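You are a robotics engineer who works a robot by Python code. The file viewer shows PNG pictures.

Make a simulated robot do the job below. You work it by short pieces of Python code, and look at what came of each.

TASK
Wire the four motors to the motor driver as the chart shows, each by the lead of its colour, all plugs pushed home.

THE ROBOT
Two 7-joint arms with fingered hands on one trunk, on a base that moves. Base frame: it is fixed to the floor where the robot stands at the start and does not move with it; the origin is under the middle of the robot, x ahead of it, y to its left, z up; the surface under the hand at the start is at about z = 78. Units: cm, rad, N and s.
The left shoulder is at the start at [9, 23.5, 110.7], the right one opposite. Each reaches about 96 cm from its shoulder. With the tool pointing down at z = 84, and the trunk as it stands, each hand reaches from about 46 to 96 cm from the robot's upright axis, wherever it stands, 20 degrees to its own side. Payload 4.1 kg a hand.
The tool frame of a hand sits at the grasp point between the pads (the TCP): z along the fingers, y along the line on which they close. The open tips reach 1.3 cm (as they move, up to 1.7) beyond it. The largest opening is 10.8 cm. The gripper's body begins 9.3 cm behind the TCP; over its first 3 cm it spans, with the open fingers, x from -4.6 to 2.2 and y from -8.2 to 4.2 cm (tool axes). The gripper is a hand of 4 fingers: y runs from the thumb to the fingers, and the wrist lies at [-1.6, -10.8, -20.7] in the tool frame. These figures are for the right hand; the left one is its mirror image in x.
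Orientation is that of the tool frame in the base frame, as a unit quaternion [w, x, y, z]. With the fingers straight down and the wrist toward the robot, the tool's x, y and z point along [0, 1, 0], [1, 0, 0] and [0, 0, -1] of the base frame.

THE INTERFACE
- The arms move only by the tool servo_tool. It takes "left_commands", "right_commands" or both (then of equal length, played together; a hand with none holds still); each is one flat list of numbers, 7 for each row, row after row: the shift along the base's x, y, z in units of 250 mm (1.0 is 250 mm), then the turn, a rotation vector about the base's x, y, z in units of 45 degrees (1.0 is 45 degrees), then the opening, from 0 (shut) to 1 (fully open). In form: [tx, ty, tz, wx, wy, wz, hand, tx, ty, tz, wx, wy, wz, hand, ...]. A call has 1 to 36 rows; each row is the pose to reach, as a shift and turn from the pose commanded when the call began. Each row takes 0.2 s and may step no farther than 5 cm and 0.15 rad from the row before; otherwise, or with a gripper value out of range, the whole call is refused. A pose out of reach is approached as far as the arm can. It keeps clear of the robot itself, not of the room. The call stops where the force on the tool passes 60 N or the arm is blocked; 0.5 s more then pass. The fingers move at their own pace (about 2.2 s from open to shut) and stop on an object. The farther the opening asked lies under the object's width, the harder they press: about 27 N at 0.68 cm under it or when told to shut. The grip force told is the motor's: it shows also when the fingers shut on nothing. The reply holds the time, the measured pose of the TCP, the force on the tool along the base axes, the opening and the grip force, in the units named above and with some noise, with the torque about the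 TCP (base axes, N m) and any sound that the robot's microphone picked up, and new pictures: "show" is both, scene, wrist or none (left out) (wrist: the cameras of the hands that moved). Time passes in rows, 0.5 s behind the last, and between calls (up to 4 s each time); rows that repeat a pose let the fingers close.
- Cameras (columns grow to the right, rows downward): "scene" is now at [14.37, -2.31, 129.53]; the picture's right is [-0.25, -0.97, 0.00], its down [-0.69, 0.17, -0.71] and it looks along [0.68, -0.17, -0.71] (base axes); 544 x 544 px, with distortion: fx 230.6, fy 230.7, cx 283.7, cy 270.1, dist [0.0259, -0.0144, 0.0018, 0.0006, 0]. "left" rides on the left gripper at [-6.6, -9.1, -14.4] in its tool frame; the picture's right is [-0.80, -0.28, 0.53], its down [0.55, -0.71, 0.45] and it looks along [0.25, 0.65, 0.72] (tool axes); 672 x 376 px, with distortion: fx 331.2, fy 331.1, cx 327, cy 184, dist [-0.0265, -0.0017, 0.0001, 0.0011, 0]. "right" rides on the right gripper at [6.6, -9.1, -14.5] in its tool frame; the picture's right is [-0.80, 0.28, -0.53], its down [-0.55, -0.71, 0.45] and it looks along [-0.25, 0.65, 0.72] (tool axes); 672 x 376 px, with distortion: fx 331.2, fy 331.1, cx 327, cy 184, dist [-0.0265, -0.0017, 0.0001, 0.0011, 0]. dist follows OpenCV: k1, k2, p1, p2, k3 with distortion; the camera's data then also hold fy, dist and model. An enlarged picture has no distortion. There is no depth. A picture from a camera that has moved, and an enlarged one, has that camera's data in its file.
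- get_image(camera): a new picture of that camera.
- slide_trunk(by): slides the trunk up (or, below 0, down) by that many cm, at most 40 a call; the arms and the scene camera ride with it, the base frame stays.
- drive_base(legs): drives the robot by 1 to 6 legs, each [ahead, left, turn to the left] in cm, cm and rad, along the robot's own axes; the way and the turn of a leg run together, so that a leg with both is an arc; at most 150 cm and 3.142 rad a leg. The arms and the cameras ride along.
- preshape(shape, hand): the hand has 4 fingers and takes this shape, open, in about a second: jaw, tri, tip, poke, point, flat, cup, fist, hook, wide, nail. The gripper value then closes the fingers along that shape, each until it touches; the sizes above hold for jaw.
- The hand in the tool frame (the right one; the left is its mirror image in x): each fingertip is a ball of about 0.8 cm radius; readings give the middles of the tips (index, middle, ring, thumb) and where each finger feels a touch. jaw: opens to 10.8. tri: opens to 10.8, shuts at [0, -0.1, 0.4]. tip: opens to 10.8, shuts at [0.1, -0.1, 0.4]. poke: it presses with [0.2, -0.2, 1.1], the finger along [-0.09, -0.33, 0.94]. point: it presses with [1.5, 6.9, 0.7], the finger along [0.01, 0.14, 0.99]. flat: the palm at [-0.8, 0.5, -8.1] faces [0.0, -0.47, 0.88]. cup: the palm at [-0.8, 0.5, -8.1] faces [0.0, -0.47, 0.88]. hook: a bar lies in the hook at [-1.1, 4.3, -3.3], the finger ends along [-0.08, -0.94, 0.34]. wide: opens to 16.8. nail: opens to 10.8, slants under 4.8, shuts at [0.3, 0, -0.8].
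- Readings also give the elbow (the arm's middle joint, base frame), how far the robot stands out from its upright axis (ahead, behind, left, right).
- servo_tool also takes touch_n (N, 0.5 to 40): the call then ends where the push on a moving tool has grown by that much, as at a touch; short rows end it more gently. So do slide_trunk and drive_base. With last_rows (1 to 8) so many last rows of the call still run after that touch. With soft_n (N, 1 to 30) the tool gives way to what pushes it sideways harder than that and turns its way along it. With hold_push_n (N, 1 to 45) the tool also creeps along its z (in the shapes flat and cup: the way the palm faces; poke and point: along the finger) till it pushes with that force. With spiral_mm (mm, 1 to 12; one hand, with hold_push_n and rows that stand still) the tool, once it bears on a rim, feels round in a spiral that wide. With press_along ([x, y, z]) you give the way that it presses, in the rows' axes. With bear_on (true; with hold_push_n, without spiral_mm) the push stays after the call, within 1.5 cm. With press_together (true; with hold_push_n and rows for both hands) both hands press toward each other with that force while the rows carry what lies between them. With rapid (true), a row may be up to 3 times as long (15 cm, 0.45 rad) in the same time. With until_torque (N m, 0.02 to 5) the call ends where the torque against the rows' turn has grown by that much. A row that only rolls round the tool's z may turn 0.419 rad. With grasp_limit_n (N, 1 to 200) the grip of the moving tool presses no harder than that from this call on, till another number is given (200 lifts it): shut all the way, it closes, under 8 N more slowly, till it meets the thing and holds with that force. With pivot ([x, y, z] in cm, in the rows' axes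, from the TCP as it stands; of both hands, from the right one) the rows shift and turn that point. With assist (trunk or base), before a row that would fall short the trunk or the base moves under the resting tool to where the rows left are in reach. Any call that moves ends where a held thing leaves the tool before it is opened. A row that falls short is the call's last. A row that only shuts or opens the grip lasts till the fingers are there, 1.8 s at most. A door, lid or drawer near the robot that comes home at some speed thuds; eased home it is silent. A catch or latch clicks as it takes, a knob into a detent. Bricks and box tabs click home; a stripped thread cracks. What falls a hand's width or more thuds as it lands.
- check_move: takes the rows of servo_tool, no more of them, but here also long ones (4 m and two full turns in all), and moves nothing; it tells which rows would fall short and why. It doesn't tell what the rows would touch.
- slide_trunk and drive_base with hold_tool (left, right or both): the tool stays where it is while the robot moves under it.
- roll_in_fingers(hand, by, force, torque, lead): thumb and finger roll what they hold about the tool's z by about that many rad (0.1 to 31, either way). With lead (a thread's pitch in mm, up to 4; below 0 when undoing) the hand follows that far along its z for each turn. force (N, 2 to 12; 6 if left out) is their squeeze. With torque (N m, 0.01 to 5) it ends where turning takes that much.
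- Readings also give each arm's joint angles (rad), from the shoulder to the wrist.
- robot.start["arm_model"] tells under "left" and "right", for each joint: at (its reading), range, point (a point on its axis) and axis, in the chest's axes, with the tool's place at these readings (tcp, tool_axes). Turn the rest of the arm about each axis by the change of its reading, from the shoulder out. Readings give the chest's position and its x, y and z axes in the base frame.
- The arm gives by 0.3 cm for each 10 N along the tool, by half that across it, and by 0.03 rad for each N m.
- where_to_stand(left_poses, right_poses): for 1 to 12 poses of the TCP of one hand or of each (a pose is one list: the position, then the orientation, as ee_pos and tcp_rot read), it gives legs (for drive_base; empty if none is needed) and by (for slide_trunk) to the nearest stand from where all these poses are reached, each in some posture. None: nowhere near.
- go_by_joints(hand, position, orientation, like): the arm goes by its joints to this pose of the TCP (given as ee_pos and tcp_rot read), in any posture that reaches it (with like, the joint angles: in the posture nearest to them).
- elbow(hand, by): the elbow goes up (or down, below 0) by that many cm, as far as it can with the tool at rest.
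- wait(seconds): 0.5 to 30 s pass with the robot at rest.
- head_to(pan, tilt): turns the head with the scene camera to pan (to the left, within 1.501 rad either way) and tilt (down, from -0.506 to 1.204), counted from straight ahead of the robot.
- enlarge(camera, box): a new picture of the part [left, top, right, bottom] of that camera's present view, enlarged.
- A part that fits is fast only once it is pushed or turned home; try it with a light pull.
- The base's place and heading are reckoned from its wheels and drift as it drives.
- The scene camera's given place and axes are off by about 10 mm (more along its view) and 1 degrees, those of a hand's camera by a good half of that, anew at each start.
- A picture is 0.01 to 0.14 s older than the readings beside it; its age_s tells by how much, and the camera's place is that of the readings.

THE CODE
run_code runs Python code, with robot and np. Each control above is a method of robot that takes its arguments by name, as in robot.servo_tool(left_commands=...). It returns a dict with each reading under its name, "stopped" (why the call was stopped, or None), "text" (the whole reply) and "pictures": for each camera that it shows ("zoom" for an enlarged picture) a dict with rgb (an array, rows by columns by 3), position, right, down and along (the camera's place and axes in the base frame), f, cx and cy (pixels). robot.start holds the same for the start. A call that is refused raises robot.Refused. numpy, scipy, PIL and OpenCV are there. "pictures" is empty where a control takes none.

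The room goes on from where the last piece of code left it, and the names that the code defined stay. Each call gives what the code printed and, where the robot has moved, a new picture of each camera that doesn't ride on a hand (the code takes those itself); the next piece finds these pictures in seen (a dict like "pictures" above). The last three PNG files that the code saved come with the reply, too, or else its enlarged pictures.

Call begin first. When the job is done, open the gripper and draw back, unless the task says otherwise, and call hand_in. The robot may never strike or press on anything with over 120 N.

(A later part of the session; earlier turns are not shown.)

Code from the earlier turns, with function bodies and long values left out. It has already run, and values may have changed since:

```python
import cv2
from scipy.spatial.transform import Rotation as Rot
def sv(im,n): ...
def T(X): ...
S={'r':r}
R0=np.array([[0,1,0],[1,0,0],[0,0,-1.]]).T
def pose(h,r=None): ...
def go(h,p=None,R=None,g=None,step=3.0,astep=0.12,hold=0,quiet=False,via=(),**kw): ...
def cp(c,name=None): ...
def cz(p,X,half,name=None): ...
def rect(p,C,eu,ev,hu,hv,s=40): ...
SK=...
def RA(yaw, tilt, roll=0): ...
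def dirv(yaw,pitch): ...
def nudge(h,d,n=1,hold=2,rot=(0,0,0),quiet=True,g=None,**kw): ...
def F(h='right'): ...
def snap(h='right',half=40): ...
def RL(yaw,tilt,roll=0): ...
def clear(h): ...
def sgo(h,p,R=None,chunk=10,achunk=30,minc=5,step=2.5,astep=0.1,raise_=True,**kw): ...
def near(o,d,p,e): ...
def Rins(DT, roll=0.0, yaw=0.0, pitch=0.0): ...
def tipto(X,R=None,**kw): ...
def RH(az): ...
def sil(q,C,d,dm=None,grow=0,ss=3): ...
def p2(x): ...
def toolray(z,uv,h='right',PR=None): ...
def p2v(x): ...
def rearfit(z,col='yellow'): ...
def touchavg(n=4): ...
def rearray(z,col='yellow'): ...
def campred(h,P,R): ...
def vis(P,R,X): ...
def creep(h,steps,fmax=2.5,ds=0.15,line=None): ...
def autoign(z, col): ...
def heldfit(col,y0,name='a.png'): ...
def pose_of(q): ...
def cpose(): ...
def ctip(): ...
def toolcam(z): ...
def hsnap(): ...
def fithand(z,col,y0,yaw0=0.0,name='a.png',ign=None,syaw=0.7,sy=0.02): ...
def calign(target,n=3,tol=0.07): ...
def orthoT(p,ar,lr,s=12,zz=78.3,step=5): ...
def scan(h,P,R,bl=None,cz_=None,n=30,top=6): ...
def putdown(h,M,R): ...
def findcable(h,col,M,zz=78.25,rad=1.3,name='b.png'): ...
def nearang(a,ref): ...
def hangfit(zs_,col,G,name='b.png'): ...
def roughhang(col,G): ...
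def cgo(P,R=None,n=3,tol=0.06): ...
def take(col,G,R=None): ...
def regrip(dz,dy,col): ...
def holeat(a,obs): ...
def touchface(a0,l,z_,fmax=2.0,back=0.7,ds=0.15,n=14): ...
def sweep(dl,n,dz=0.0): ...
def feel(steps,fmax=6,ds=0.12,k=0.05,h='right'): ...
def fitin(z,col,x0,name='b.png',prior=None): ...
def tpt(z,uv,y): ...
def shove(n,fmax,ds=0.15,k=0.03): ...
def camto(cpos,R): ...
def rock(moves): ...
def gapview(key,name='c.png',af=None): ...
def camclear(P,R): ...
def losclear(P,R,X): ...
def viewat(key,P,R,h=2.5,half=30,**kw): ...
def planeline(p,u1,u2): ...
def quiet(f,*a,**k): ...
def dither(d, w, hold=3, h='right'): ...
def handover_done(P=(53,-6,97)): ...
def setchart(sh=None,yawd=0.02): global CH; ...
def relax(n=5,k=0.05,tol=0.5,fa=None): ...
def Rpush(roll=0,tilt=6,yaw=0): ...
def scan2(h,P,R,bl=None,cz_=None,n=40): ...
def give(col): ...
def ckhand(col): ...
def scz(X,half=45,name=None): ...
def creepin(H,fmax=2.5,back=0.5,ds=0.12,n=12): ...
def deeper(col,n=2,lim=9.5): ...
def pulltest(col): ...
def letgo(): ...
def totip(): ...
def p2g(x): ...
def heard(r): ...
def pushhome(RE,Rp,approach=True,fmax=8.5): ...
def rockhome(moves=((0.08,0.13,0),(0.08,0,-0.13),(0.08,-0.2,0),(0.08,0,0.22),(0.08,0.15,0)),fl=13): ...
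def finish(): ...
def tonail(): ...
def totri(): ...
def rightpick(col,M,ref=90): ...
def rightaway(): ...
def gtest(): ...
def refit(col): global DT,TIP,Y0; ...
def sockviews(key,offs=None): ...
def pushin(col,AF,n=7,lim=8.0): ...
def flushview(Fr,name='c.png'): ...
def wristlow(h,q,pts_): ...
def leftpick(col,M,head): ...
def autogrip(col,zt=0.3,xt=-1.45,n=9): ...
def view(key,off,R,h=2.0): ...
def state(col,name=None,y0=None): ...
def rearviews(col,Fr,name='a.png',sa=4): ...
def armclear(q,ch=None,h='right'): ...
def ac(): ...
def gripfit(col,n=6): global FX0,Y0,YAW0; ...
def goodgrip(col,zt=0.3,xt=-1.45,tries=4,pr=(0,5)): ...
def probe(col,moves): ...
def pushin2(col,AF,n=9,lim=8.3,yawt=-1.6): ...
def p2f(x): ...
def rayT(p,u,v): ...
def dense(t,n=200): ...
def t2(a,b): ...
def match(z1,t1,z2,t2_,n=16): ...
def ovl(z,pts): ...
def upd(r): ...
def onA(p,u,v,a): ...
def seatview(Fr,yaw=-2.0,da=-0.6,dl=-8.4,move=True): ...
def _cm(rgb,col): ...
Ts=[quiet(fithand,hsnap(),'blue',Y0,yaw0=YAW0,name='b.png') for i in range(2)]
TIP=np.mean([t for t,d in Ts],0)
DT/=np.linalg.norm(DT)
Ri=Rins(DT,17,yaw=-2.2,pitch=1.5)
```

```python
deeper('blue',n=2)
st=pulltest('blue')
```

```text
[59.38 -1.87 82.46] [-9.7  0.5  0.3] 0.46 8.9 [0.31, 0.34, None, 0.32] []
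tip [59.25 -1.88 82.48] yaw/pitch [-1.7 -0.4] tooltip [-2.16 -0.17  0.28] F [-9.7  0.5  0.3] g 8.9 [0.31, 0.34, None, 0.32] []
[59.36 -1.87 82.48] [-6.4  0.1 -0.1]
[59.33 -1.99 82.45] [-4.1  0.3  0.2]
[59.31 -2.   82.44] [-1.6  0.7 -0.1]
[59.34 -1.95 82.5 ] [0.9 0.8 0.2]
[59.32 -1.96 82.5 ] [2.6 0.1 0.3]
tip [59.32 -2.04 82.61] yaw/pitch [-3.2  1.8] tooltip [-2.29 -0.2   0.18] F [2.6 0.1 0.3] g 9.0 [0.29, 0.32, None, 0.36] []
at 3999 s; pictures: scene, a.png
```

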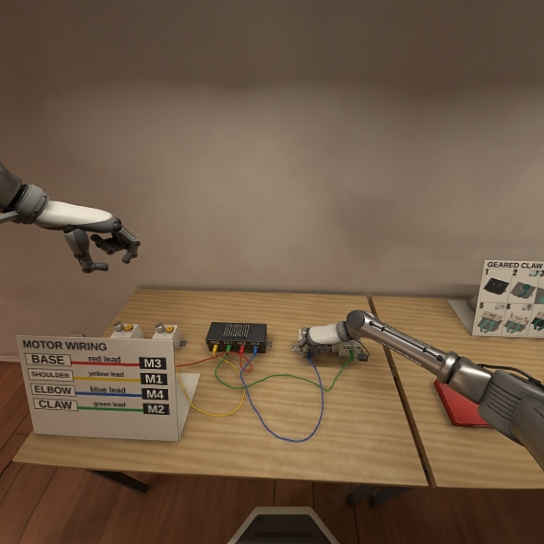

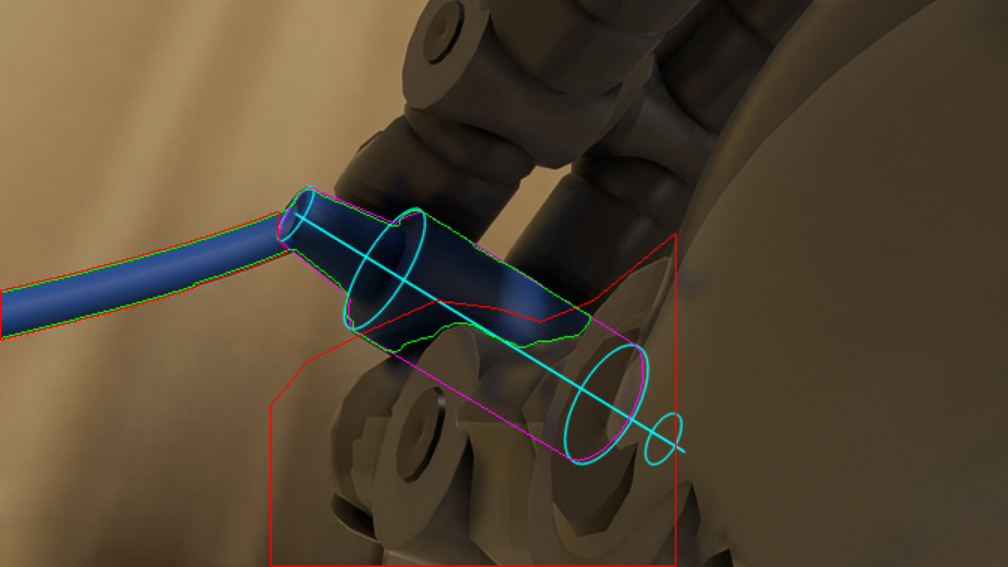

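```python
r=nudge('right',[0.06,0,0],hold=3); print(F().round(1))
letgo(); im0=snap('right',70)['rgb']
r=nudge('right',[-1.5,-1.5,10],n=6,hold=0,touch_n=4)
totip(); sv(im0,'b.png'); HANDMASK=False
xF,RE,zs=rearviews('blue',[58.4,-1.9,82.45])
```

```text
[2.8 0.5 0.3]
[ 0.9 -0.3  0. ]
right [ 55.55 -13.92  91.59] [75.1 -0.1  0.1] elb [ 27. -44. 121.] q [ 0.67  0.98 -0.99  1.83  1.41 -0.84 -0.55] {'upper': 69.5, 'fore': 54.4, 'cam': 55.9, 'hand': 47.0} []
right [55.3   0.81 93.43] [74.6 14.9 -0.2] elb [ 36. -34. 119.] q [ 0.9   0.65 -1.16  1.82  1.08 -1.15 -0.04] {'upper': 63.5, 'fore': 35.6, 'cam': 37.3, 'hand': 30.6} []
front [58.422 -1.971 82.654 -1.735  0.812] 16.134898452678065
rear [54.764 -1.86  82.602]
at 4029 s; pictures: scene, b.png, a.png
```

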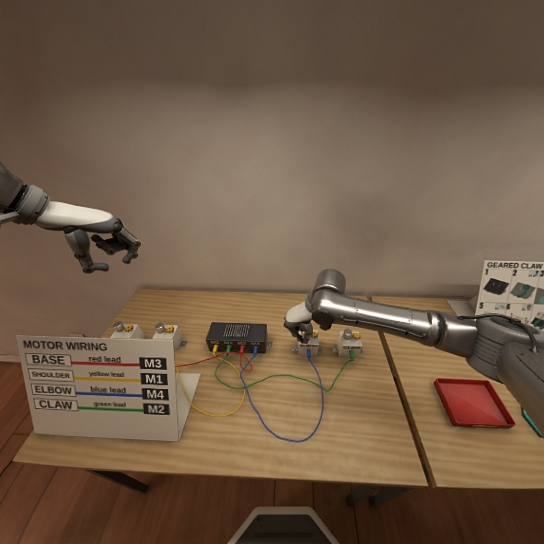

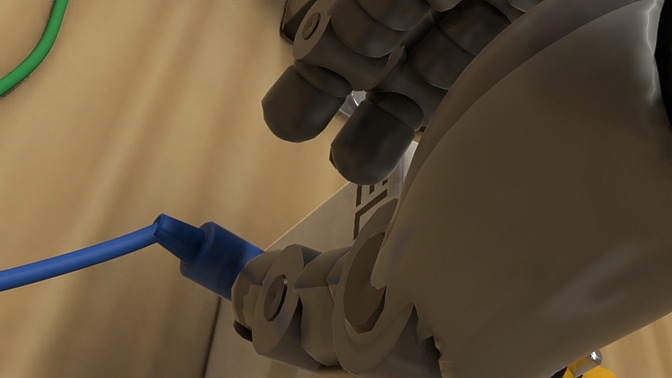

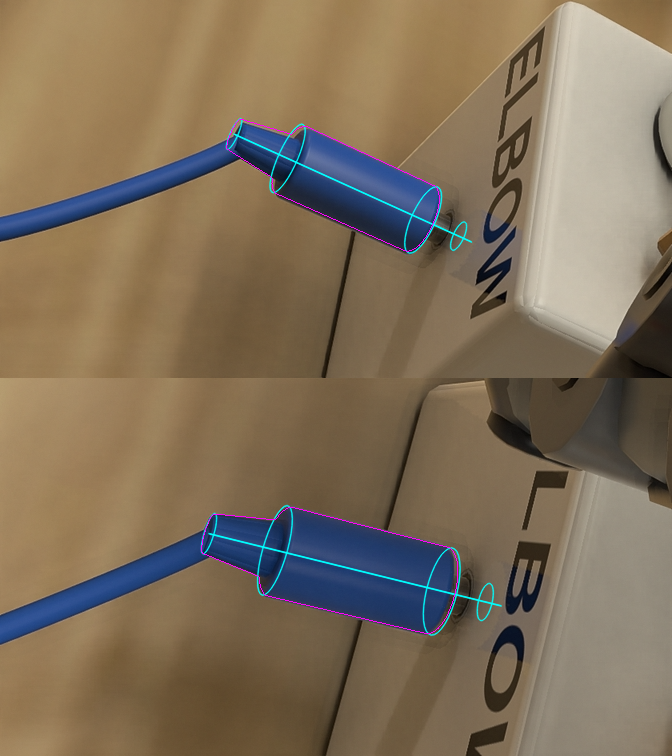

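```python
RE=np.array([54.82,-1.8,82.48]); Rp=Rpush(12,5,-2.0)
ok=pushhome(RE,Rp); print(ok); sv(snap('right',70)['rgb'],'a.png')
```

```text
right [53.63 -1.82 86.96] [ 88.2 -11.9  -5. ] elb [ 28. -39. 115.] q [ 0.65  0.78 -1.06  1.75  1.48 -0.68 -0.84] {'upper': 67.3, 'fore': 45.7, 'cam': 48.4, 'hand': 36.5} []
at [53.651 -1.792 82.868] want [53.657 -1.752 82.904]
[53.78 -1.64 82.84] [-0.3 -0.5 -0.1] []
[53.97 -1.63 82.83] [-0.4 -0.2  0. ] []
[54.06 -1.68 82.85] [-1.  -0.2 -0.4] []
[54.13 -1.67 82.75] [-1.1  0.1 -0.1] []
[54.26 -1.68 82.9 ] [-2.7 -0.4 -0.1] []
[54.38 -1.67 82.86] [-4.7 -0.  -0.2] []
[54.36 -1.7  82.61] [-6.7  0.2  0.1] []
[54.47 -1.53 82.77] [-8.7  0.4 -0.2] []
False
at 4047 s; pictures: scene, a.png
```

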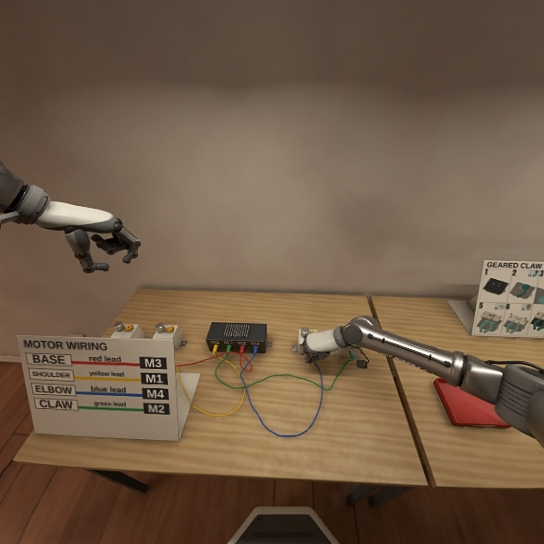

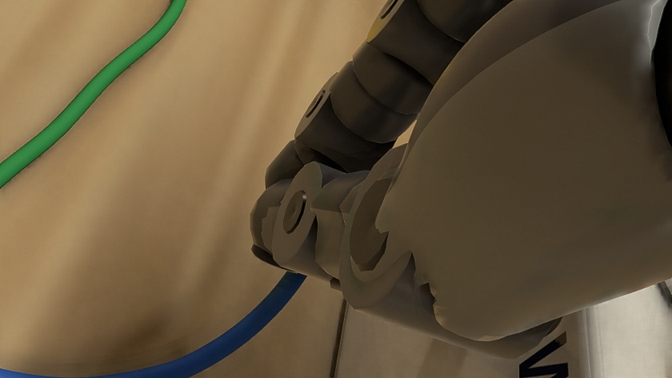

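```python
ok=rockhome(moves=((0.08,-0.13,0),(0.08,0,0.13),(0.08,0.15,0),(0.08,0,-0.2),(0.08,-0.15,0),(0.08,0,0.15))); print(ok)
```

```text
[ 0.08 -0.13  0.  ] [54.52 -1.85 82.89] [-10.    0.5  -0.2] []
[0.08 0.   0.13] [54.67 -1.69 82.79] [-8.1  0.6 -0.2] []
   SOUND heard: snap
[0.08 0.15 0.  ] [54.89 -1.52 82.78] [-8.5  0.4  0. ] ['heard: snap']
True
at 4051 s; pictures: scene
```

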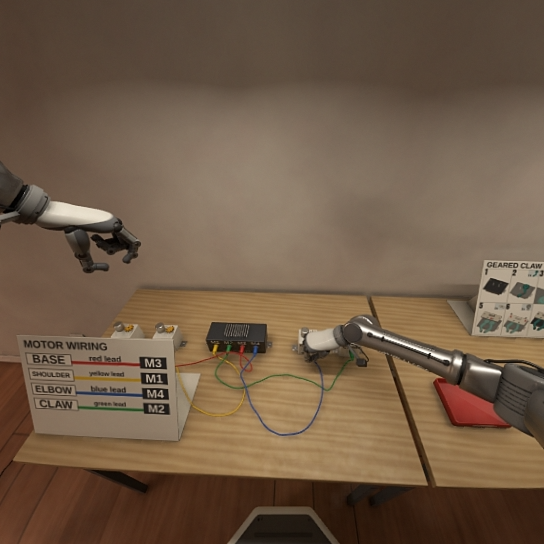

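```python
shove(3,10.5,ds=0.1,k=0)
for m in ([0.03,-0.15,0],[0.03,0,-0.1],[0,0.08,0.05]):
    r=nudge('right',m,hold=2); print(cpose()[0].round(2),F().round(1))
r=nudge('right',[-1.2,0.2,0],n=3,hold=1); print(F().round(1)); r=nudge('right',[-0.3,0,4],n=4,hold=0,touch_n=4)
r=nudge('right',[0,-1,8],n=4,hold=0,touch_n=4)
ims=[]
for k,(a,l) in dict(ELBOW=(58.75,-1.9),CLAW=(58.35,-16.9)).items():
    im,c=seatview([a,l,82.45],da=-0.8); print(k,c.round(2),pose('right')[0].round(1)); ims.append(im)
sv(np.vstack(ims),'a.png')
```

```text
[54.89 -1.52 82.77] [-8.6  0.2  0. ] 0.02 24.6 None []
[54.85 -1.44 83.  ] [-10.4   0.1  -0.3] 0.02 24.8 None []
[54.92 -1.53 82.8 ] [-12.4   0.5  -0.4] 0.02 25.1 None []
[54.89 -1.85 82.91] [-13.   -0.2  -0.2]
[54.9  -1.83 82.86] [-13.4  -0.4   0.4]
[54.9  -1.82 82.86] [-13.1  -0.6  -0.2]
[ 0.4 -0.1  0.3]
ELBOW [ 57.89 -10.16 109.46] [64.4 -5.3 93.4]
CLAW [ 57.65 -25.41 109.71] [ 64.3 -20.2  93.8]
at 4078 s; pictures: scene, a.png
```

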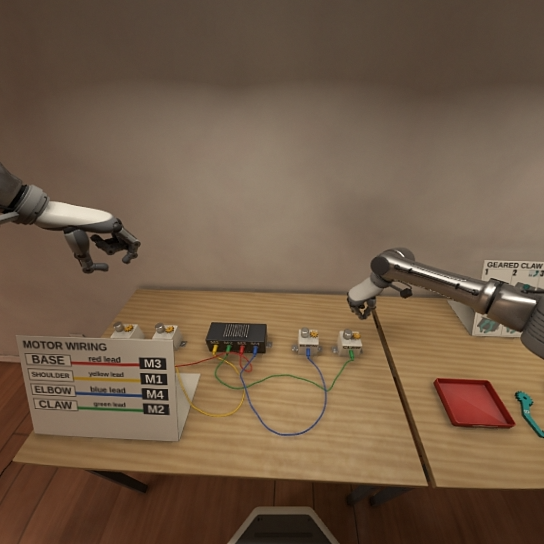

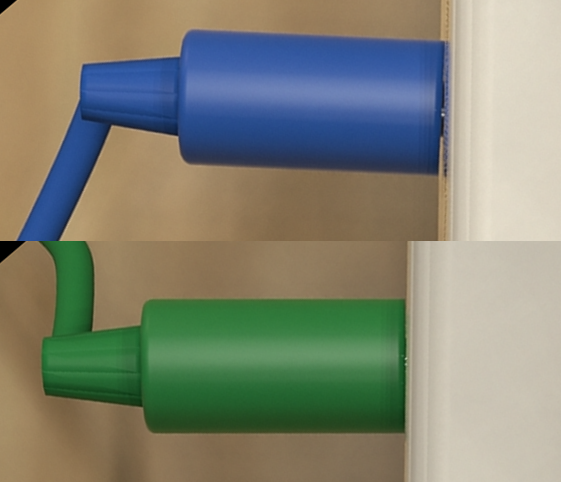

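```python
r=nudge('right',[0,0,3],n=2,hold=0)
r=sgo('right',[64,8,97],RA(90,0,-15),touch_n=5)
ims=[]
for k,(a,l) in dict(M4=(59.65,16.8),M3=(59.85,21.6),M2=(60.05,26.4)).items():
    im,c=seatview([a,l,82.45],yaw=-2.3); print(k,c.round(2),clear('right')); ims.append(im)
im,c=seatview([60.25,31.2,82.45],yaw=-2.3,move=False); ims.append(im)
sv(np.vstack(ims),'a.png'); cp('right','b.png');
```

```text
right [64.01  8.04 96.88] [90.  15.1 -0. ] elb [ 43. -23. 125.] q [ 1.17  0.43 -1.22  1.38  1.41 -1.14 -0.48] {'upper': 55.0, 'fore': 32.6, 'cam': 33.7, 'hand': 26.3} []
M4 [ 59.1    8.42 109.63] {'upper': 47.8, 'fore': 27.9, 'cam': 28.5, 'hand': 23.2}
M3 [ 59.31  13.5  109.45] {'upper': 42.8, 'fore': 24.2, 'cam': 24.0, 'hand': 19.7}
M2 [ 59.71  18.19 109.48] {'upper': 36.2, 'fore': 21.2, 'cam': 20.1, 'hand': 17.4}
at 4102 s; pictures: scene, a.png, b.png
```

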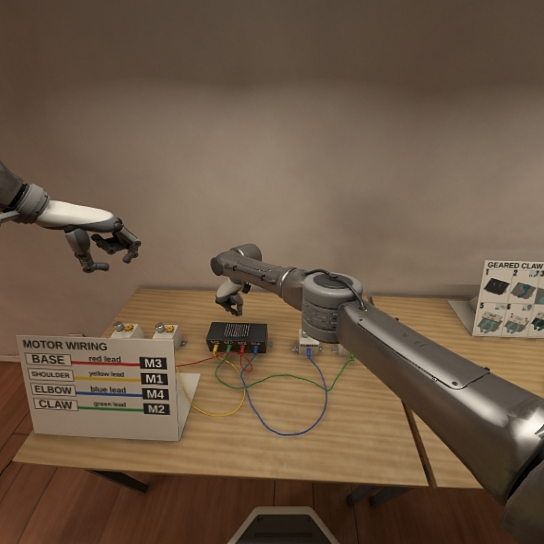

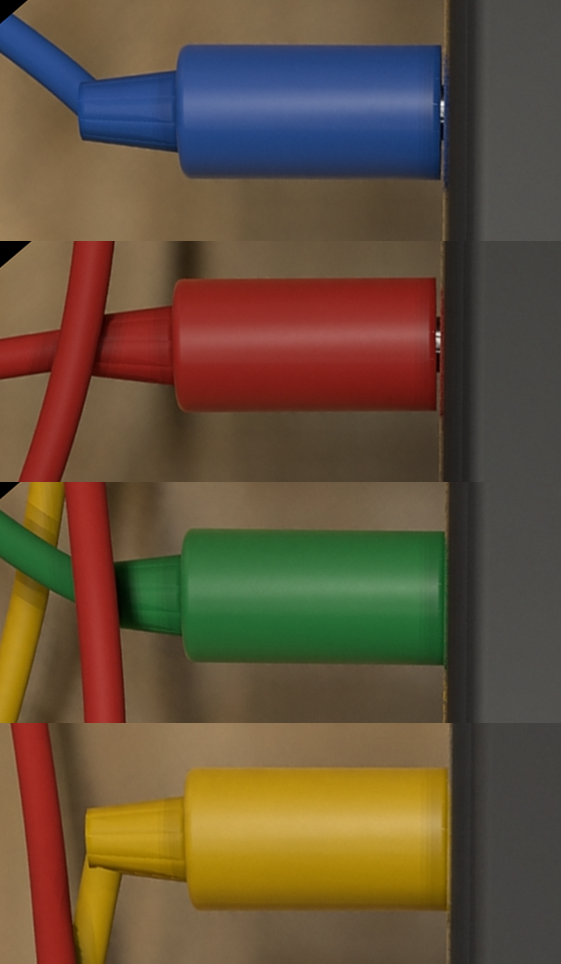

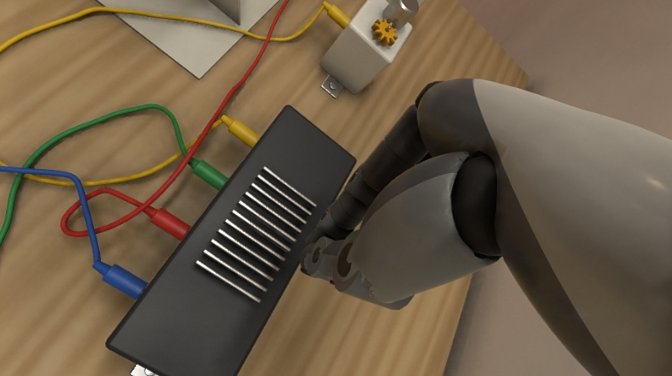

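```python
def gapmeas(im):
    a=cv2.GaussianBlur(im,(0,0),1.0).astype(np.float32); sat=(a.max(2)-a.min(2))
    hsv=cv2.cvtColor(im,cv2.COLOR_RGB2HSV); col=im[:,250:380].astype(float)
    # rows of the plug body
    c0=np.median(a[90:120,260:360].reshape(-1,3),0); c0n=c0/np.linalg.norm(c0)
    sim=(a@c0n)/np.linalg.norm(a,axis=2).clip(1); m=sim>0.985
    rows=np.nonzero(m[:,260:360].mean(1)>0.8)[0]; r0,r1=rows.min(),rows.max()
    rr=list(range(r0+14,r0+20))+list(range(r1-19,r1-13))
    prof=sim[rr].mean(0); rear=np.nonzero(prof[100:300]<0.97)[0].max()+100
    g=a.mean(2); out=list(range(max(0,r0-30),r0-8))+list(range(r1+8,min(len(a),r1+30)))
    warm=(a[out][...,0]-a[out][...,2]).mean(0); base_=np.median(warm[340:400]); edge=np.nonzero(warm[380:520]>0.5*base_)[0].max()+380
    return rear,edge,edge-rear
res=[]
im,c=seatview([59.75,19.2,82.45],yaw=-2.3)
for i in range(5):
    a4,_=seatview([59.65,16.8,82.45],yaw=-2.3,move=False); a3,_=seatview([59.85,21.6,82.45],yaw=-2.3,move=False)
    print(S['r']['t'],gapmeas(a4),gapmeas(a3)); res.append(np.vstack([a4[:,330:520],a3[:,330:520]]))
    if i<4: upd(robot.wait(seconds=30))
sv(np.hstack(res),'a.png')
```

```text
4106.7 (np.int64(169), np.int64(441), np.int64(272)) (np.int64(299), np.int64(444), np.int64(145))
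4136.7 (np.int64(169), np.int64(441), np.int64(272)) (np.int64(299), np.int64(444), np.int64(145))
4166.7 (np.int64(169), np.int64(441), np.int64(272)) (np.int64(299), np.int64(444), np.int64(145))
4196.7 (np.int64(169), np.int64(441), np.int64(272)) (np.int64(299), np.int64(444), np.int64(145))
4226.7 (np.int64(169), np.int64(441), np.int64(272)) (np.int64(299), np.int64(444), np.int64(145))
at 4227 s; pictures: scene, a.png
```

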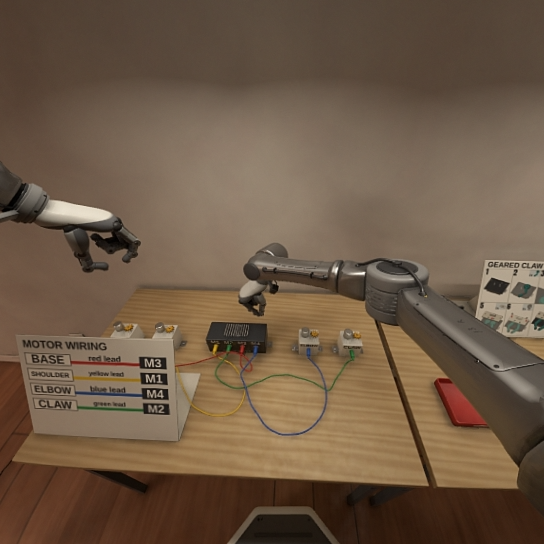

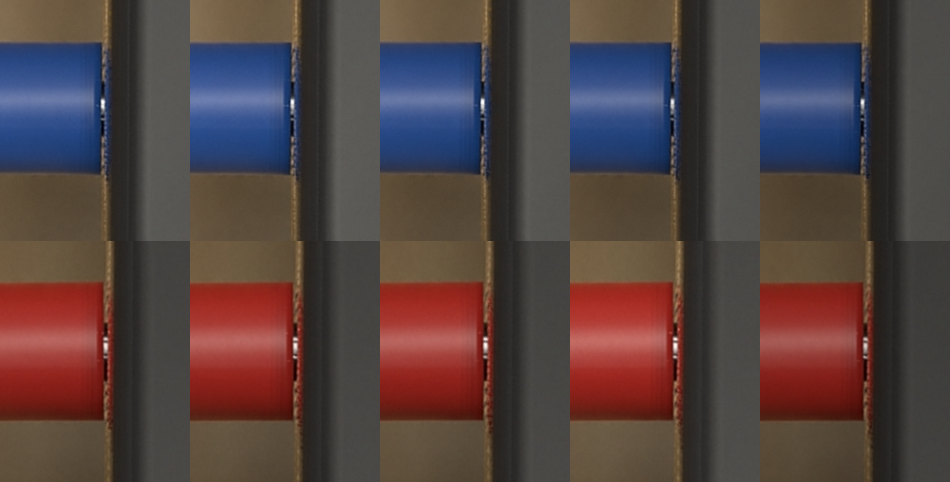

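```python
r=sgo('right',[56,0,100],RA(80,0,0),touch_n=5)
def camtoL(C,R): return np.array(C,float)-R@np.array([-6.6,-9.1,-14.4])
Rv=RL(-80,0,-15)
r=sgo('left',[66,50,118],Rv,touch_n=5)
r=sgo('left',camtoL([60.3,59,116],Rv),Rv,touch_n=5,hold=1); upd(robot.wait(seconds=0.5))
p=cp('left','a.png'); sv(orthoT(p,[50,70],[42,74],s=20,zz=82.45),'b.png')
```

```text
right [ 55.71   0.01 100.05] [80.1 -0.3 -0.3] elb [ 37. -39. 128.] q [ 1.09  0.9  -1.34  1.95  1.36 -0.74 -0.17] {'upper': 67.6, 'fore': 42.8, 'cam': 44.0, 'hand': 33.0} []
left [ 66.1   49.93 117.85] [-80.3  15.3   0.2] elb [ 34.  57. 147.] q [ 1.65  1.22 -2.03  1.03 -0.6   1.22  1.58] {'upper': 37.7, 'fore': 31.2, 'cam': 30.1, 'hand': 23.4} []
left [67.71 55.23 99.61] [-79.7  14.8  -0.3] elb [ 36.  55. 134.] q [ 1.25  1.01 -1.96  0.64 -0.46  1.16  1.29] {'upper': 24.0, 'fore': 15.7, 'cam': 14.3, 'hand': 15.7} []
at 4254 s; pictures: scene, a.png, b.png
```

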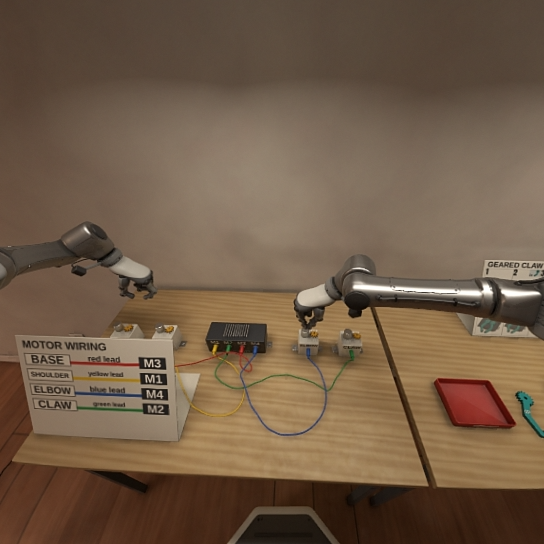

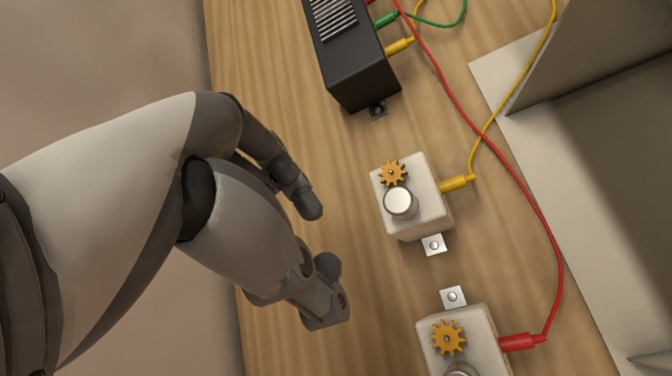

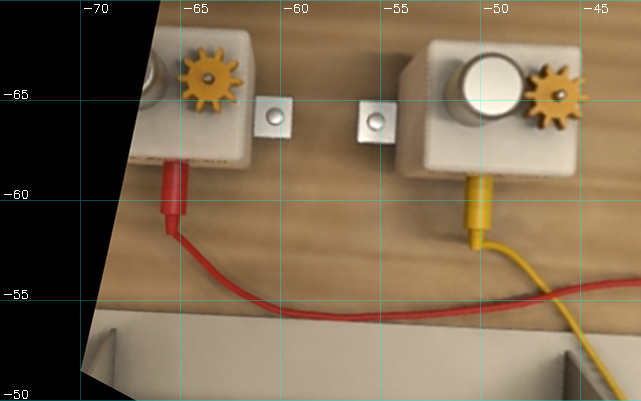

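```python
def seatL(Fr,yaw=-2.3,half=26):
    Fr=np.array(Fr,float); p=cp('left'); z=cz(p,Fr+[-1.4,0,0],half); u=dirv(yaw,0); v=np.array([u[1],-u[0],0]); print(T(p['position']).round(1))
    return rect(z,Fr-1.5*u,u,v,2.8,1.2,100)
a=seatL([61.3,50.0,82.45])
r=sgo('left',camtoL([61.2,70,114],Rv),Rv,touch_n=5,hold=1); upd(robot.wait(seconds=0.5))
b=seatL([61.95,65.25,82.45]); sv(np.vstack([a,b]),'a.png')
```

```text
[ 59.9  60.1 117.3]
left [68.04 60.37 98.78] [-79.7  14.8  -0.3] elb [ 38.  52. 127.] q [ 1.15  0.81 -2.56  0.12  0.25  1.43  1.07] {'upper': 17.2, 'fore': 12.5, 'cam': 14.0, 'hand': 15.9} ['left hand out of reach, approached as far as the arm can: row 1 (row 1: joint 3 at its end (1 is at the shoulder); short by 1.8 cm and 0.0 rad)']
[ 60.3  65.3 116.2]
at 4258 s; pictures: scene, a.png
```

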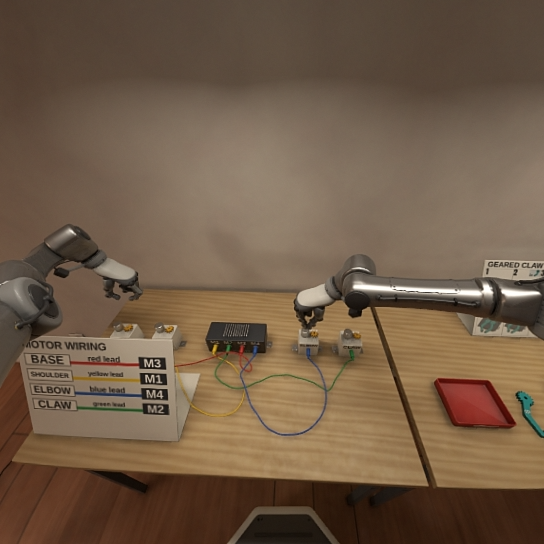

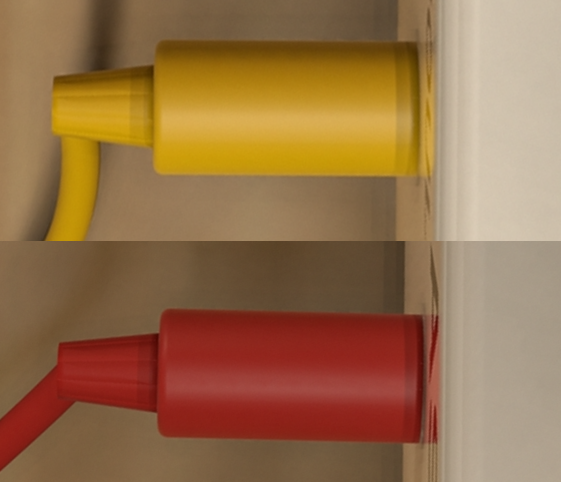

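```python
r=sgo('left',pose('left')[0]+[0,-3,4],Rv,touch_n=5)
r=sgo('left',pose('left')[0]+[1.2,2,1],Rv,touch_n=5,hold=1); upd(robot.wait(seconds=0.5))
b=seatL([61.95,65.25,82.45],half=22)
r=sgo('left',pose('left')[0]+[-0.6,-7,-3],Rv,touch_n=5,hold=1); upd(robot.wait(seconds=0.5))
a=seatL([61.3,50.0,82.45],half=24)
sv(np.vstack([a,b]),'a.png')
```

```text
left [ 67.93  57.29 102.81] [-80.2  14.8   0.3] elb [ 37.  55. 136.] q [ 1.32  1.03 -2.07  0.62 -0.37  1.21  1.24] {'upper': 25.9, 'fore': 18.3, 'cam': 16.9, 'hand': 16.5} []
left [ 69.45  59.39 103.7 ] [-80.1  15.2   0.2] elb [ 38.  53. 132.] q [ 1.26  0.91 -2.1   0.3  -0.29  1.39  1.16] {'upper': 21.9, 'fore': 17.8, 'cam': 18.6, 'hand': 18.2} []
[ 61.5  64.2 121.3]
left [ 68.56  52.43 100.81] [-79.8  15.1   0.2] elb [ 37.  54. 136.] q [ 1.33  1.   -2.05  0.73 -0.42  1.1   1.34] {'upper': 25.6, 'fore': 17.4, 'cam': 15.8, 'hand': 16.9} []
[ 60.8  57.1 118.4]
at 4267 s; pictures: scene, a.png
```

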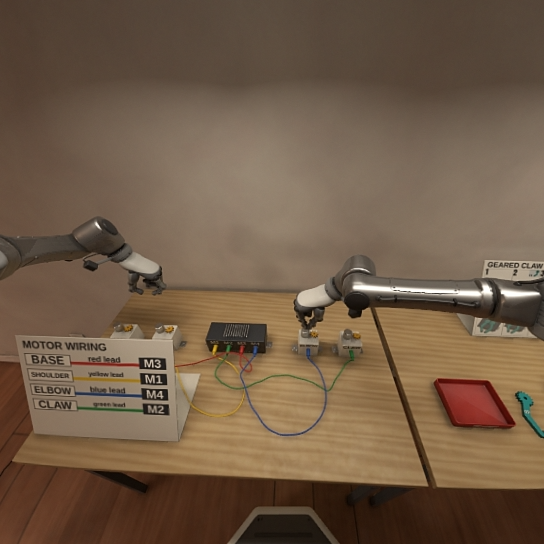

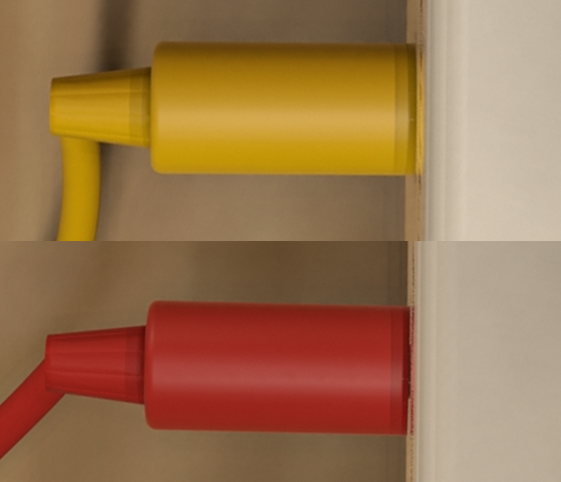

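```python
r=sgo('left',[62,48,120],RL(-70,0),touch_n=5)
r=sgo('left',[50,44,126],RL(-50,0),touch_n=5)
def bodypinch(Xb,roll=8,tilt=8):
    Rp=Rpush(roll,tilt,-2.3); Pq=np.array(Xb)-Rp@np.array([0.15,-0.1,0.33])
    r=go('right',g=0.19,hold=2,quiet=True,grasp_limit_n=5)
    r=sgo('right',Pq-Rp[:,2]*8,Rp,touch_n=4)
    r=go('right',Pq-Rp[:,2]*2.5,Rp,step=0.8,touch_n=3,hold=1,quiet=True); cgo(Pq-Rp[:,2]*2.5); im0=snap('right',60)['rgb']
    r=go('right',Pq,Rp,step=0.4,touch_n=2.5,hold=1,quiet=True)
    if not r['stopped']: cgo(Pq)
    print(F().round(1),S['r'].get('right_touch'))
    z=snap('right',60); sv(np.vstack([im0,ovl(z,[Xb,np.array(Xb)+[-0.85,0.03,0],np.array(Xb)+[-1.85,0.07,0]])]),'a.png'); return Rp
Rp=bodypinch([57.95,16.95,82.45])
```

```text
left [ 61.89  47.95 120.09] [-70.2  -0.1   0.5] elb [ 26.  63. 148.] q [ 1.58  1.44 -1.92  1.32 -0.46  1.04  1.66] {'upper': 40.7, 'fore': 29.9, 'cam': 29.1, 'hand': 22.8} []
left [ 49.8   44.21 126.39] [-49.9   0.3   0.4] elb [ 13.  67. 150.] q [ 1.83  1.81 -1.93  1.87 -0.88  0.84  2.4 ] {'upper': 47.7, 'fore': 35.2, 'cam': 36.9, 'hand': 25.2} []
right [56.74 15.68 90.54] [88.  -7.9 -8. ] elb [ 39. -27. 118.] q [ 0.98  0.5  -1.39  1.64  1.09 -0.56 -0.24] {'upper': 58.0, 'fore': 27.5, 'cam': 29.8, 'hand': 19.4} []
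at [57.769 16.834 85.198] want [57.693 16.666 85.26 ]
at [58.155 16.806 82.613] want [58.055 16.996 82.808]
[-0.2  0.2 -0.2] None
at 4302 s; pictures: scene, a.png
```

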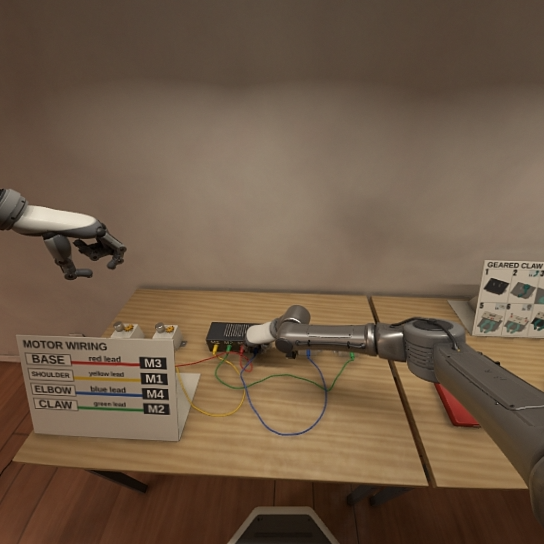

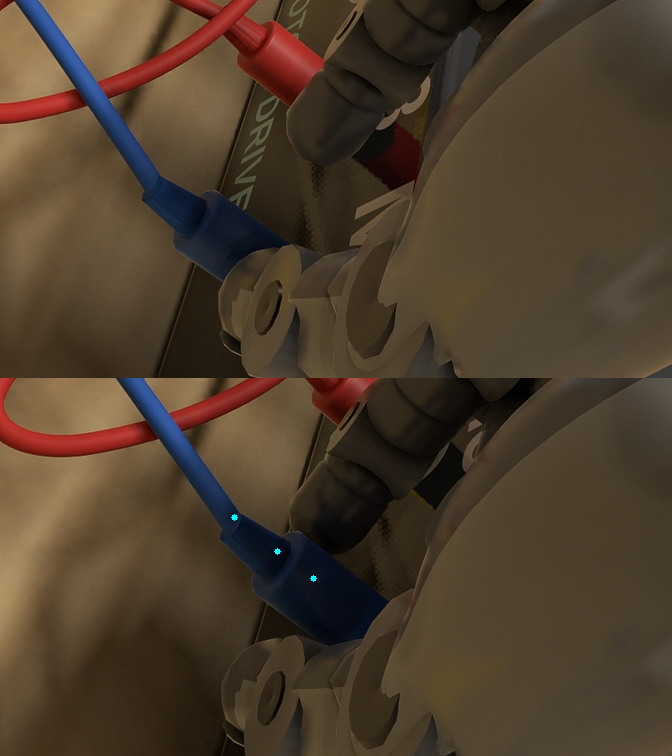

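```python
def lightpush():
    r=go('right',g=0.0,hold=7,grasp_limit_n=5,quiet=True); print(r.get('right_touch'),F().round(1),r['right_gripper_width'])
    t=r.get('right_touch')
    if not t or not t[0] or not t[3]: print('no grip'); return False
    relax(3,tol=0.7); f=F()
    for i in range(7):
        lat=np.where(np.abs(f[1:])>0.6,np.clip(0.04*f[1:],-0.08,0.08),0)
        r=nudge('right',[0.08,lat[0],lat[1]],hold=3); f=F(); print(cpose()[0].round(2),f.round(1),r.get('right_touch'))
        if -f[0]>3.8 or not r.get('right_touch'): break
    for i in range(3):
        if -F()[0]<2.3: break
        r=nudge('right',[-0.06,0,0],hold=3); print(' ease',F().round(1))
    r=go('right',g=0.19,hold=3,quiet=True); print(F().round(1)); return True
ok=lightpush()
if ok:
    r=go('right',pose('right')[0]-Rp[:,2]*4,Rp,step=0.6,touch_n=3,quiet=True)
    r=nudge('right',[0,0,7],n=4,hold=0,touch_n=4)
    a4,c=seatview([59.65,16.8,82.45],yaw=-2.3); sv(a4,'a.png')
```

```text
[[0.12, 0.57, 0.28], None, None, [0.01, -0.66, 0.09]] [ 0.3 -0.2  0. ] 0.97
[58.16 16.85 82.64] [ 1.  -1.  -0.2] [[0.13, 0.67, 0.16], None, None, [0.08, -0.74, 0.07]]
[58.19 16.84 82.63] [-0.3 -0.8 -0.2] [[0.14, 0.55, 0.27], None, None, [0.02, -0.74, 0.19]]
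[58.14 17.   82.71] [-2.7  0.2  0.2] [[0.13, 0.61, 0.21], None, None, [-0.03, -0.74, 0.12]]
[58.16 16.99 82.69] [-3.7 -0.8  0.2] [[0.09, 0.55, 0.17], None, None, [0.02, -0.76, 0.15]]
[58.27 16.95 82.78] [-5.   0.3 -0.2] [[0.13, 0.63, 0.2], None, None, [0.0, -0.57, 0.15]]
 ease [-4.   0.1 -0.4]
 ease [-4.4  0.5 -0. ]
 ease [-2.7  0.1 -0.4]
[-0.8  0.1 -0.5]
at 4323 s; pictures: scene, a.png
```

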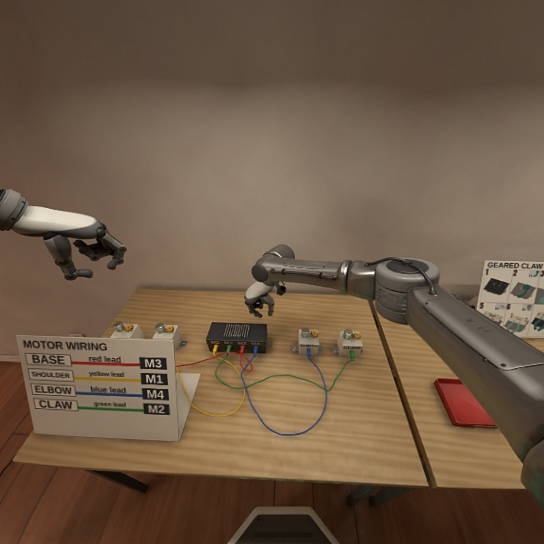

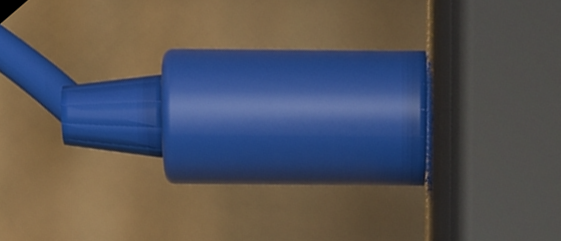

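```python
r=sgo('right',[58,19,96],RA(88,5,0),touch_n=4)
Rp=bodypinch([58.15,21.8,82.5],roll=7,tilt=8)
```

```text
right [58.03 18.98 96.02] [88.3  0.  -5. ] elb [ 43. -22. 125.] q [ 1.2   0.43 -1.44  1.6   1.25 -0.7  -0.15] {'upper': 54.6, 'fore': 24.4, 'cam': 25.5, 'hand': 15.5} []
right [57.16 20.97 90.65] [87.5 -6.9 -8. ] elb [ 40. -22. 119.] q [ 1.05  0.38 -1.45  1.54  1.05 -0.55 -0.14] {'upper': 53.1, 'fore': 22.2, 'cam': 24.3, 'hand': 14.8} []
at [58.135 21.536 85.415] want [57.895 21.565 85.314]
at [58.18  21.881 82.953] want [58.255 21.853 82.857]
[ 0.4 -0.4  0.1] None
at 4340 s; pictures: scene, a.png
```

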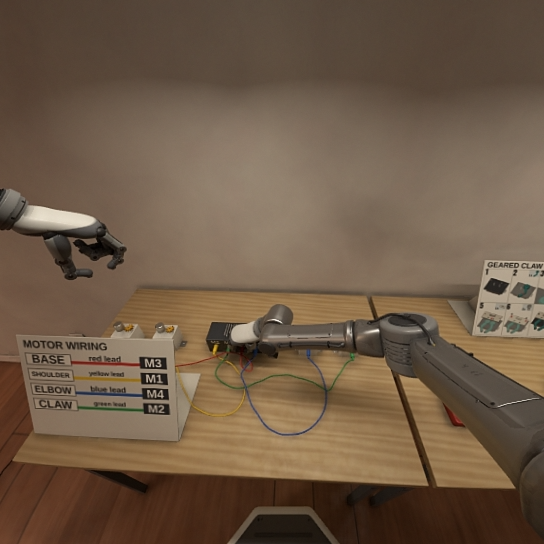

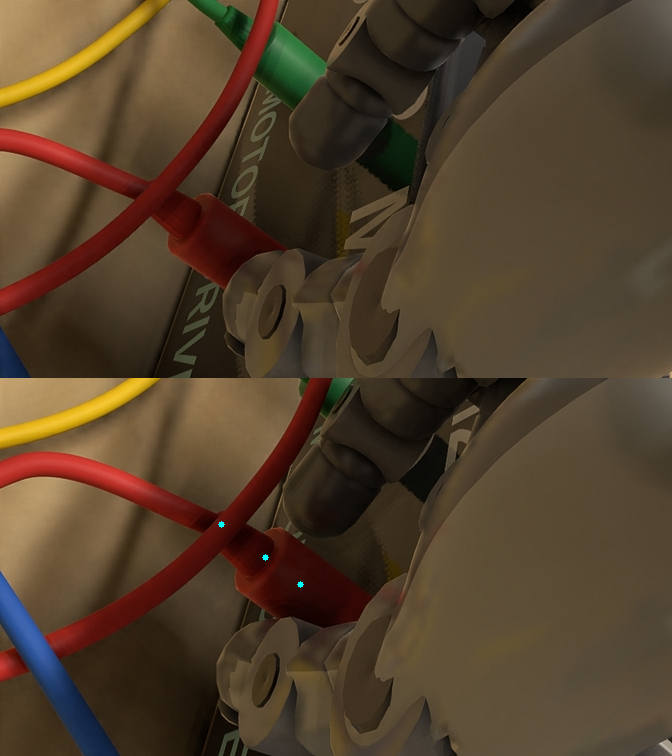

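```python
r=nudge('right',[0,0,-0.1],hold=2)
ok=lightpush()
if ok:
    r=go('right',pose('right')[0]-Rp[:,2]*4,Rp,step=0.6,touch_n=3,quiet=True)
    r=nudge('right',[0,0,7],n=4,hold=0,touch_n=4)
    ims=[]
    for k,(a,l) in dict(M4=(59.65,16.8),M3=(59.85,21.6),M2=(60.05,26.4)).items():
        im,c=seatview([a,l,82.45],yaw=-2.3); ims.append(im)
    im,c=seatview([60.25,31.2,82.45],yaw=-2.3,move=False); ims.append(im)
    sv(np.vstack(ims),'a.png')
```

```text
[[0.09, 0.48, 0.38], None, None, [-0.01, -0.77, 0.17]] [ 0.  -0.3 -0.1] 0.73
[58.14 21.8  82.74] [-1.5 -0.6  0.3] [[0.07, 0.41, 0.39], None, None, [0.03, -0.83, 0.3]]
[58.15 21.8  82.75] [-2.2 -0.4  0.4] [[0.09, 0.53, 0.33], None, None, [-0.01, -0.9, 0.29]]
[58.19 21.81 82.73] [-4.5 -0.7  0. ] [[0.03, 0.51, 0.34], None, None, [-0.04, -0.8, 0.19]]
 ease [-4.9 -0.4 -0.3]
 ease [-4.1 -1.  -0.2]
 ease [-3.5 -0.7 -0.4]
[-1.  -0.1 -0.1]
at 4368 s; pictures: scene, a.png
```

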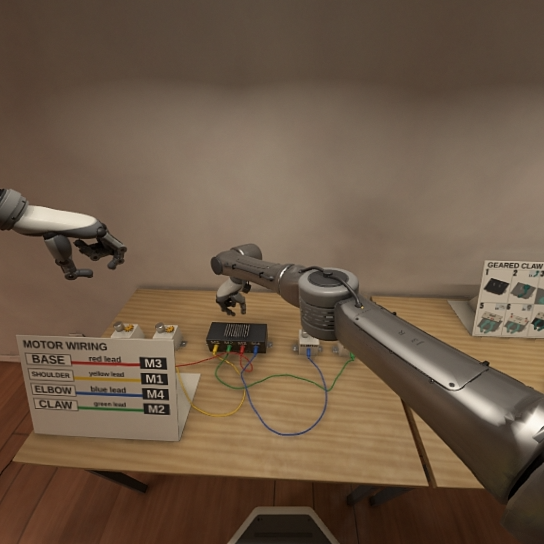

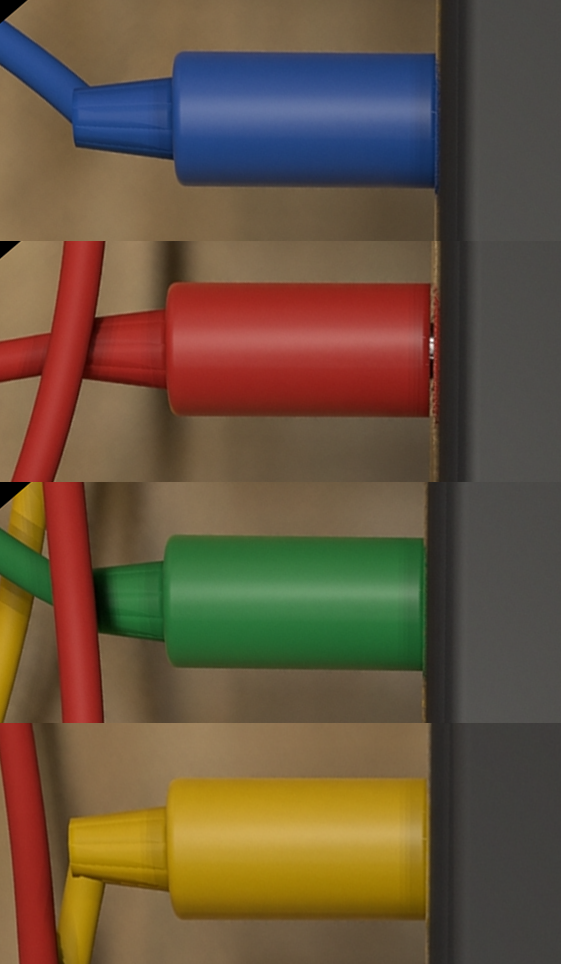

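```python
r=sgo('right',[58,20,97],RA(88,5,0),touch_n=4)
Rp=bodypinch([58.3,21.8,82.42],roll=8,tilt=8)
r=go('right',g=0.0,hold=7,grasp_limit_n=6,quiet=True); print(r.get('right_touch'),F().round(1),r['right_gripper_width'])
```

```text
right [57.76 19.76 97.2 ] [87.7 -0.4 -5. ] elb [ 44. -22. 128.] q [ 1.29  0.44 -1.55  1.61  1.27 -0.61 -0.06] {'upper': 55.1, 'fore': 24.1, 'cam': 25.1, 'hand': 14.7} []
right [57.2  20.92 90.59] [87.7 -7.8 -8.3] elb [ 41. -22. 121.] q [ 1.11  0.4  -1.55  1.54  1.05 -0.44 -0.07] {'upper': 53.7, 'fore': 22.7, 'cam': 24.8, 'hand': 15.1} []
at [58.155 21.518 85.293] want [58.043 21.516 85.23 ]
at [58.398 21.924 82.789] want [58.405 21.846 82.778]
[-1.6  0.2  2.1] [None, None, [-3.53, 2.6, -3.0], None]
[[0.1, 0.53, 0.4], None, [-3.52, 1.91, -3.16], [-0.02, -0.8, 0.27]] [-0.  -0.2  1.1] 0.63
at 4388 s; pictures: scene, a.png
```

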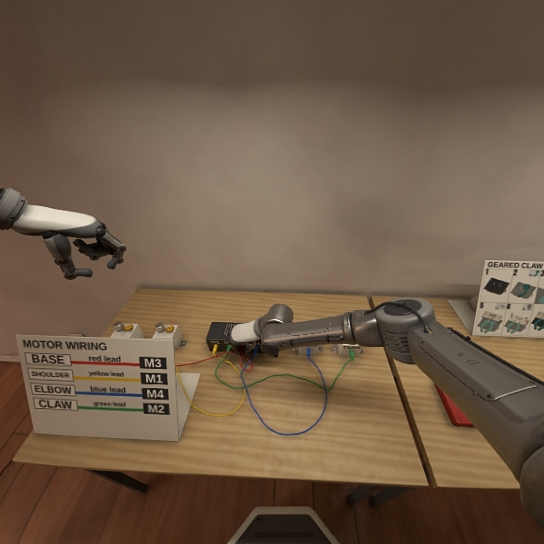

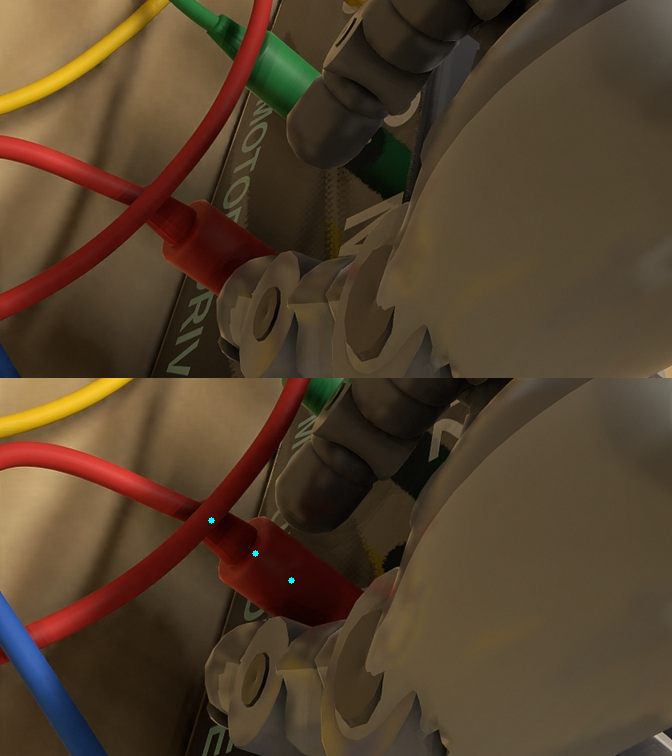

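```python
r=go('right',g=0.16,hold=2,quiet=True)
Rp=Rpush(9,13,-2.3); Pq=np.array([58.05,21.8,82.42])-Rp@np.array([0.15,-0.1,0.33])
r=go('right',Pq,Rp,step=0.2,astep=0.03,hold=2,quiet=True); cgo(Pq); print(F().round(1),S['r'].get('right_touch'))
r=go('right',g=0.0,hold=7,grasp_limit_n=6,quiet=True); print(r.get('right_touch'),F().round(1),r['right_gripper_width'])
relax(3,tol=0.6); print(touchavg(3)); sv(snap('right',60)['rgb'],'a.png')
```

```text
at [58.149 21.854 82.813] want [58.124 21.84  82.787]
[-0.3  0.1  0.2] None
[[0.13, 0.47, 0.37], None, None, [-0.11, -0.75, 0.25]] [ 0.4 -0.5  0.1] 0.52
touch idx/mid/thumb [[0.11, 0.5, 0.4], [nan, nan, nan], [-0.0, -0.79, 0.3]] w 0.52 g 6.4
[[ 0.11   0.497  0.4  ]
 [   nan    nan    nan]
 [-0.003 -0.787  0.303]]
at 4397 s; pictures: scene, a.png
```

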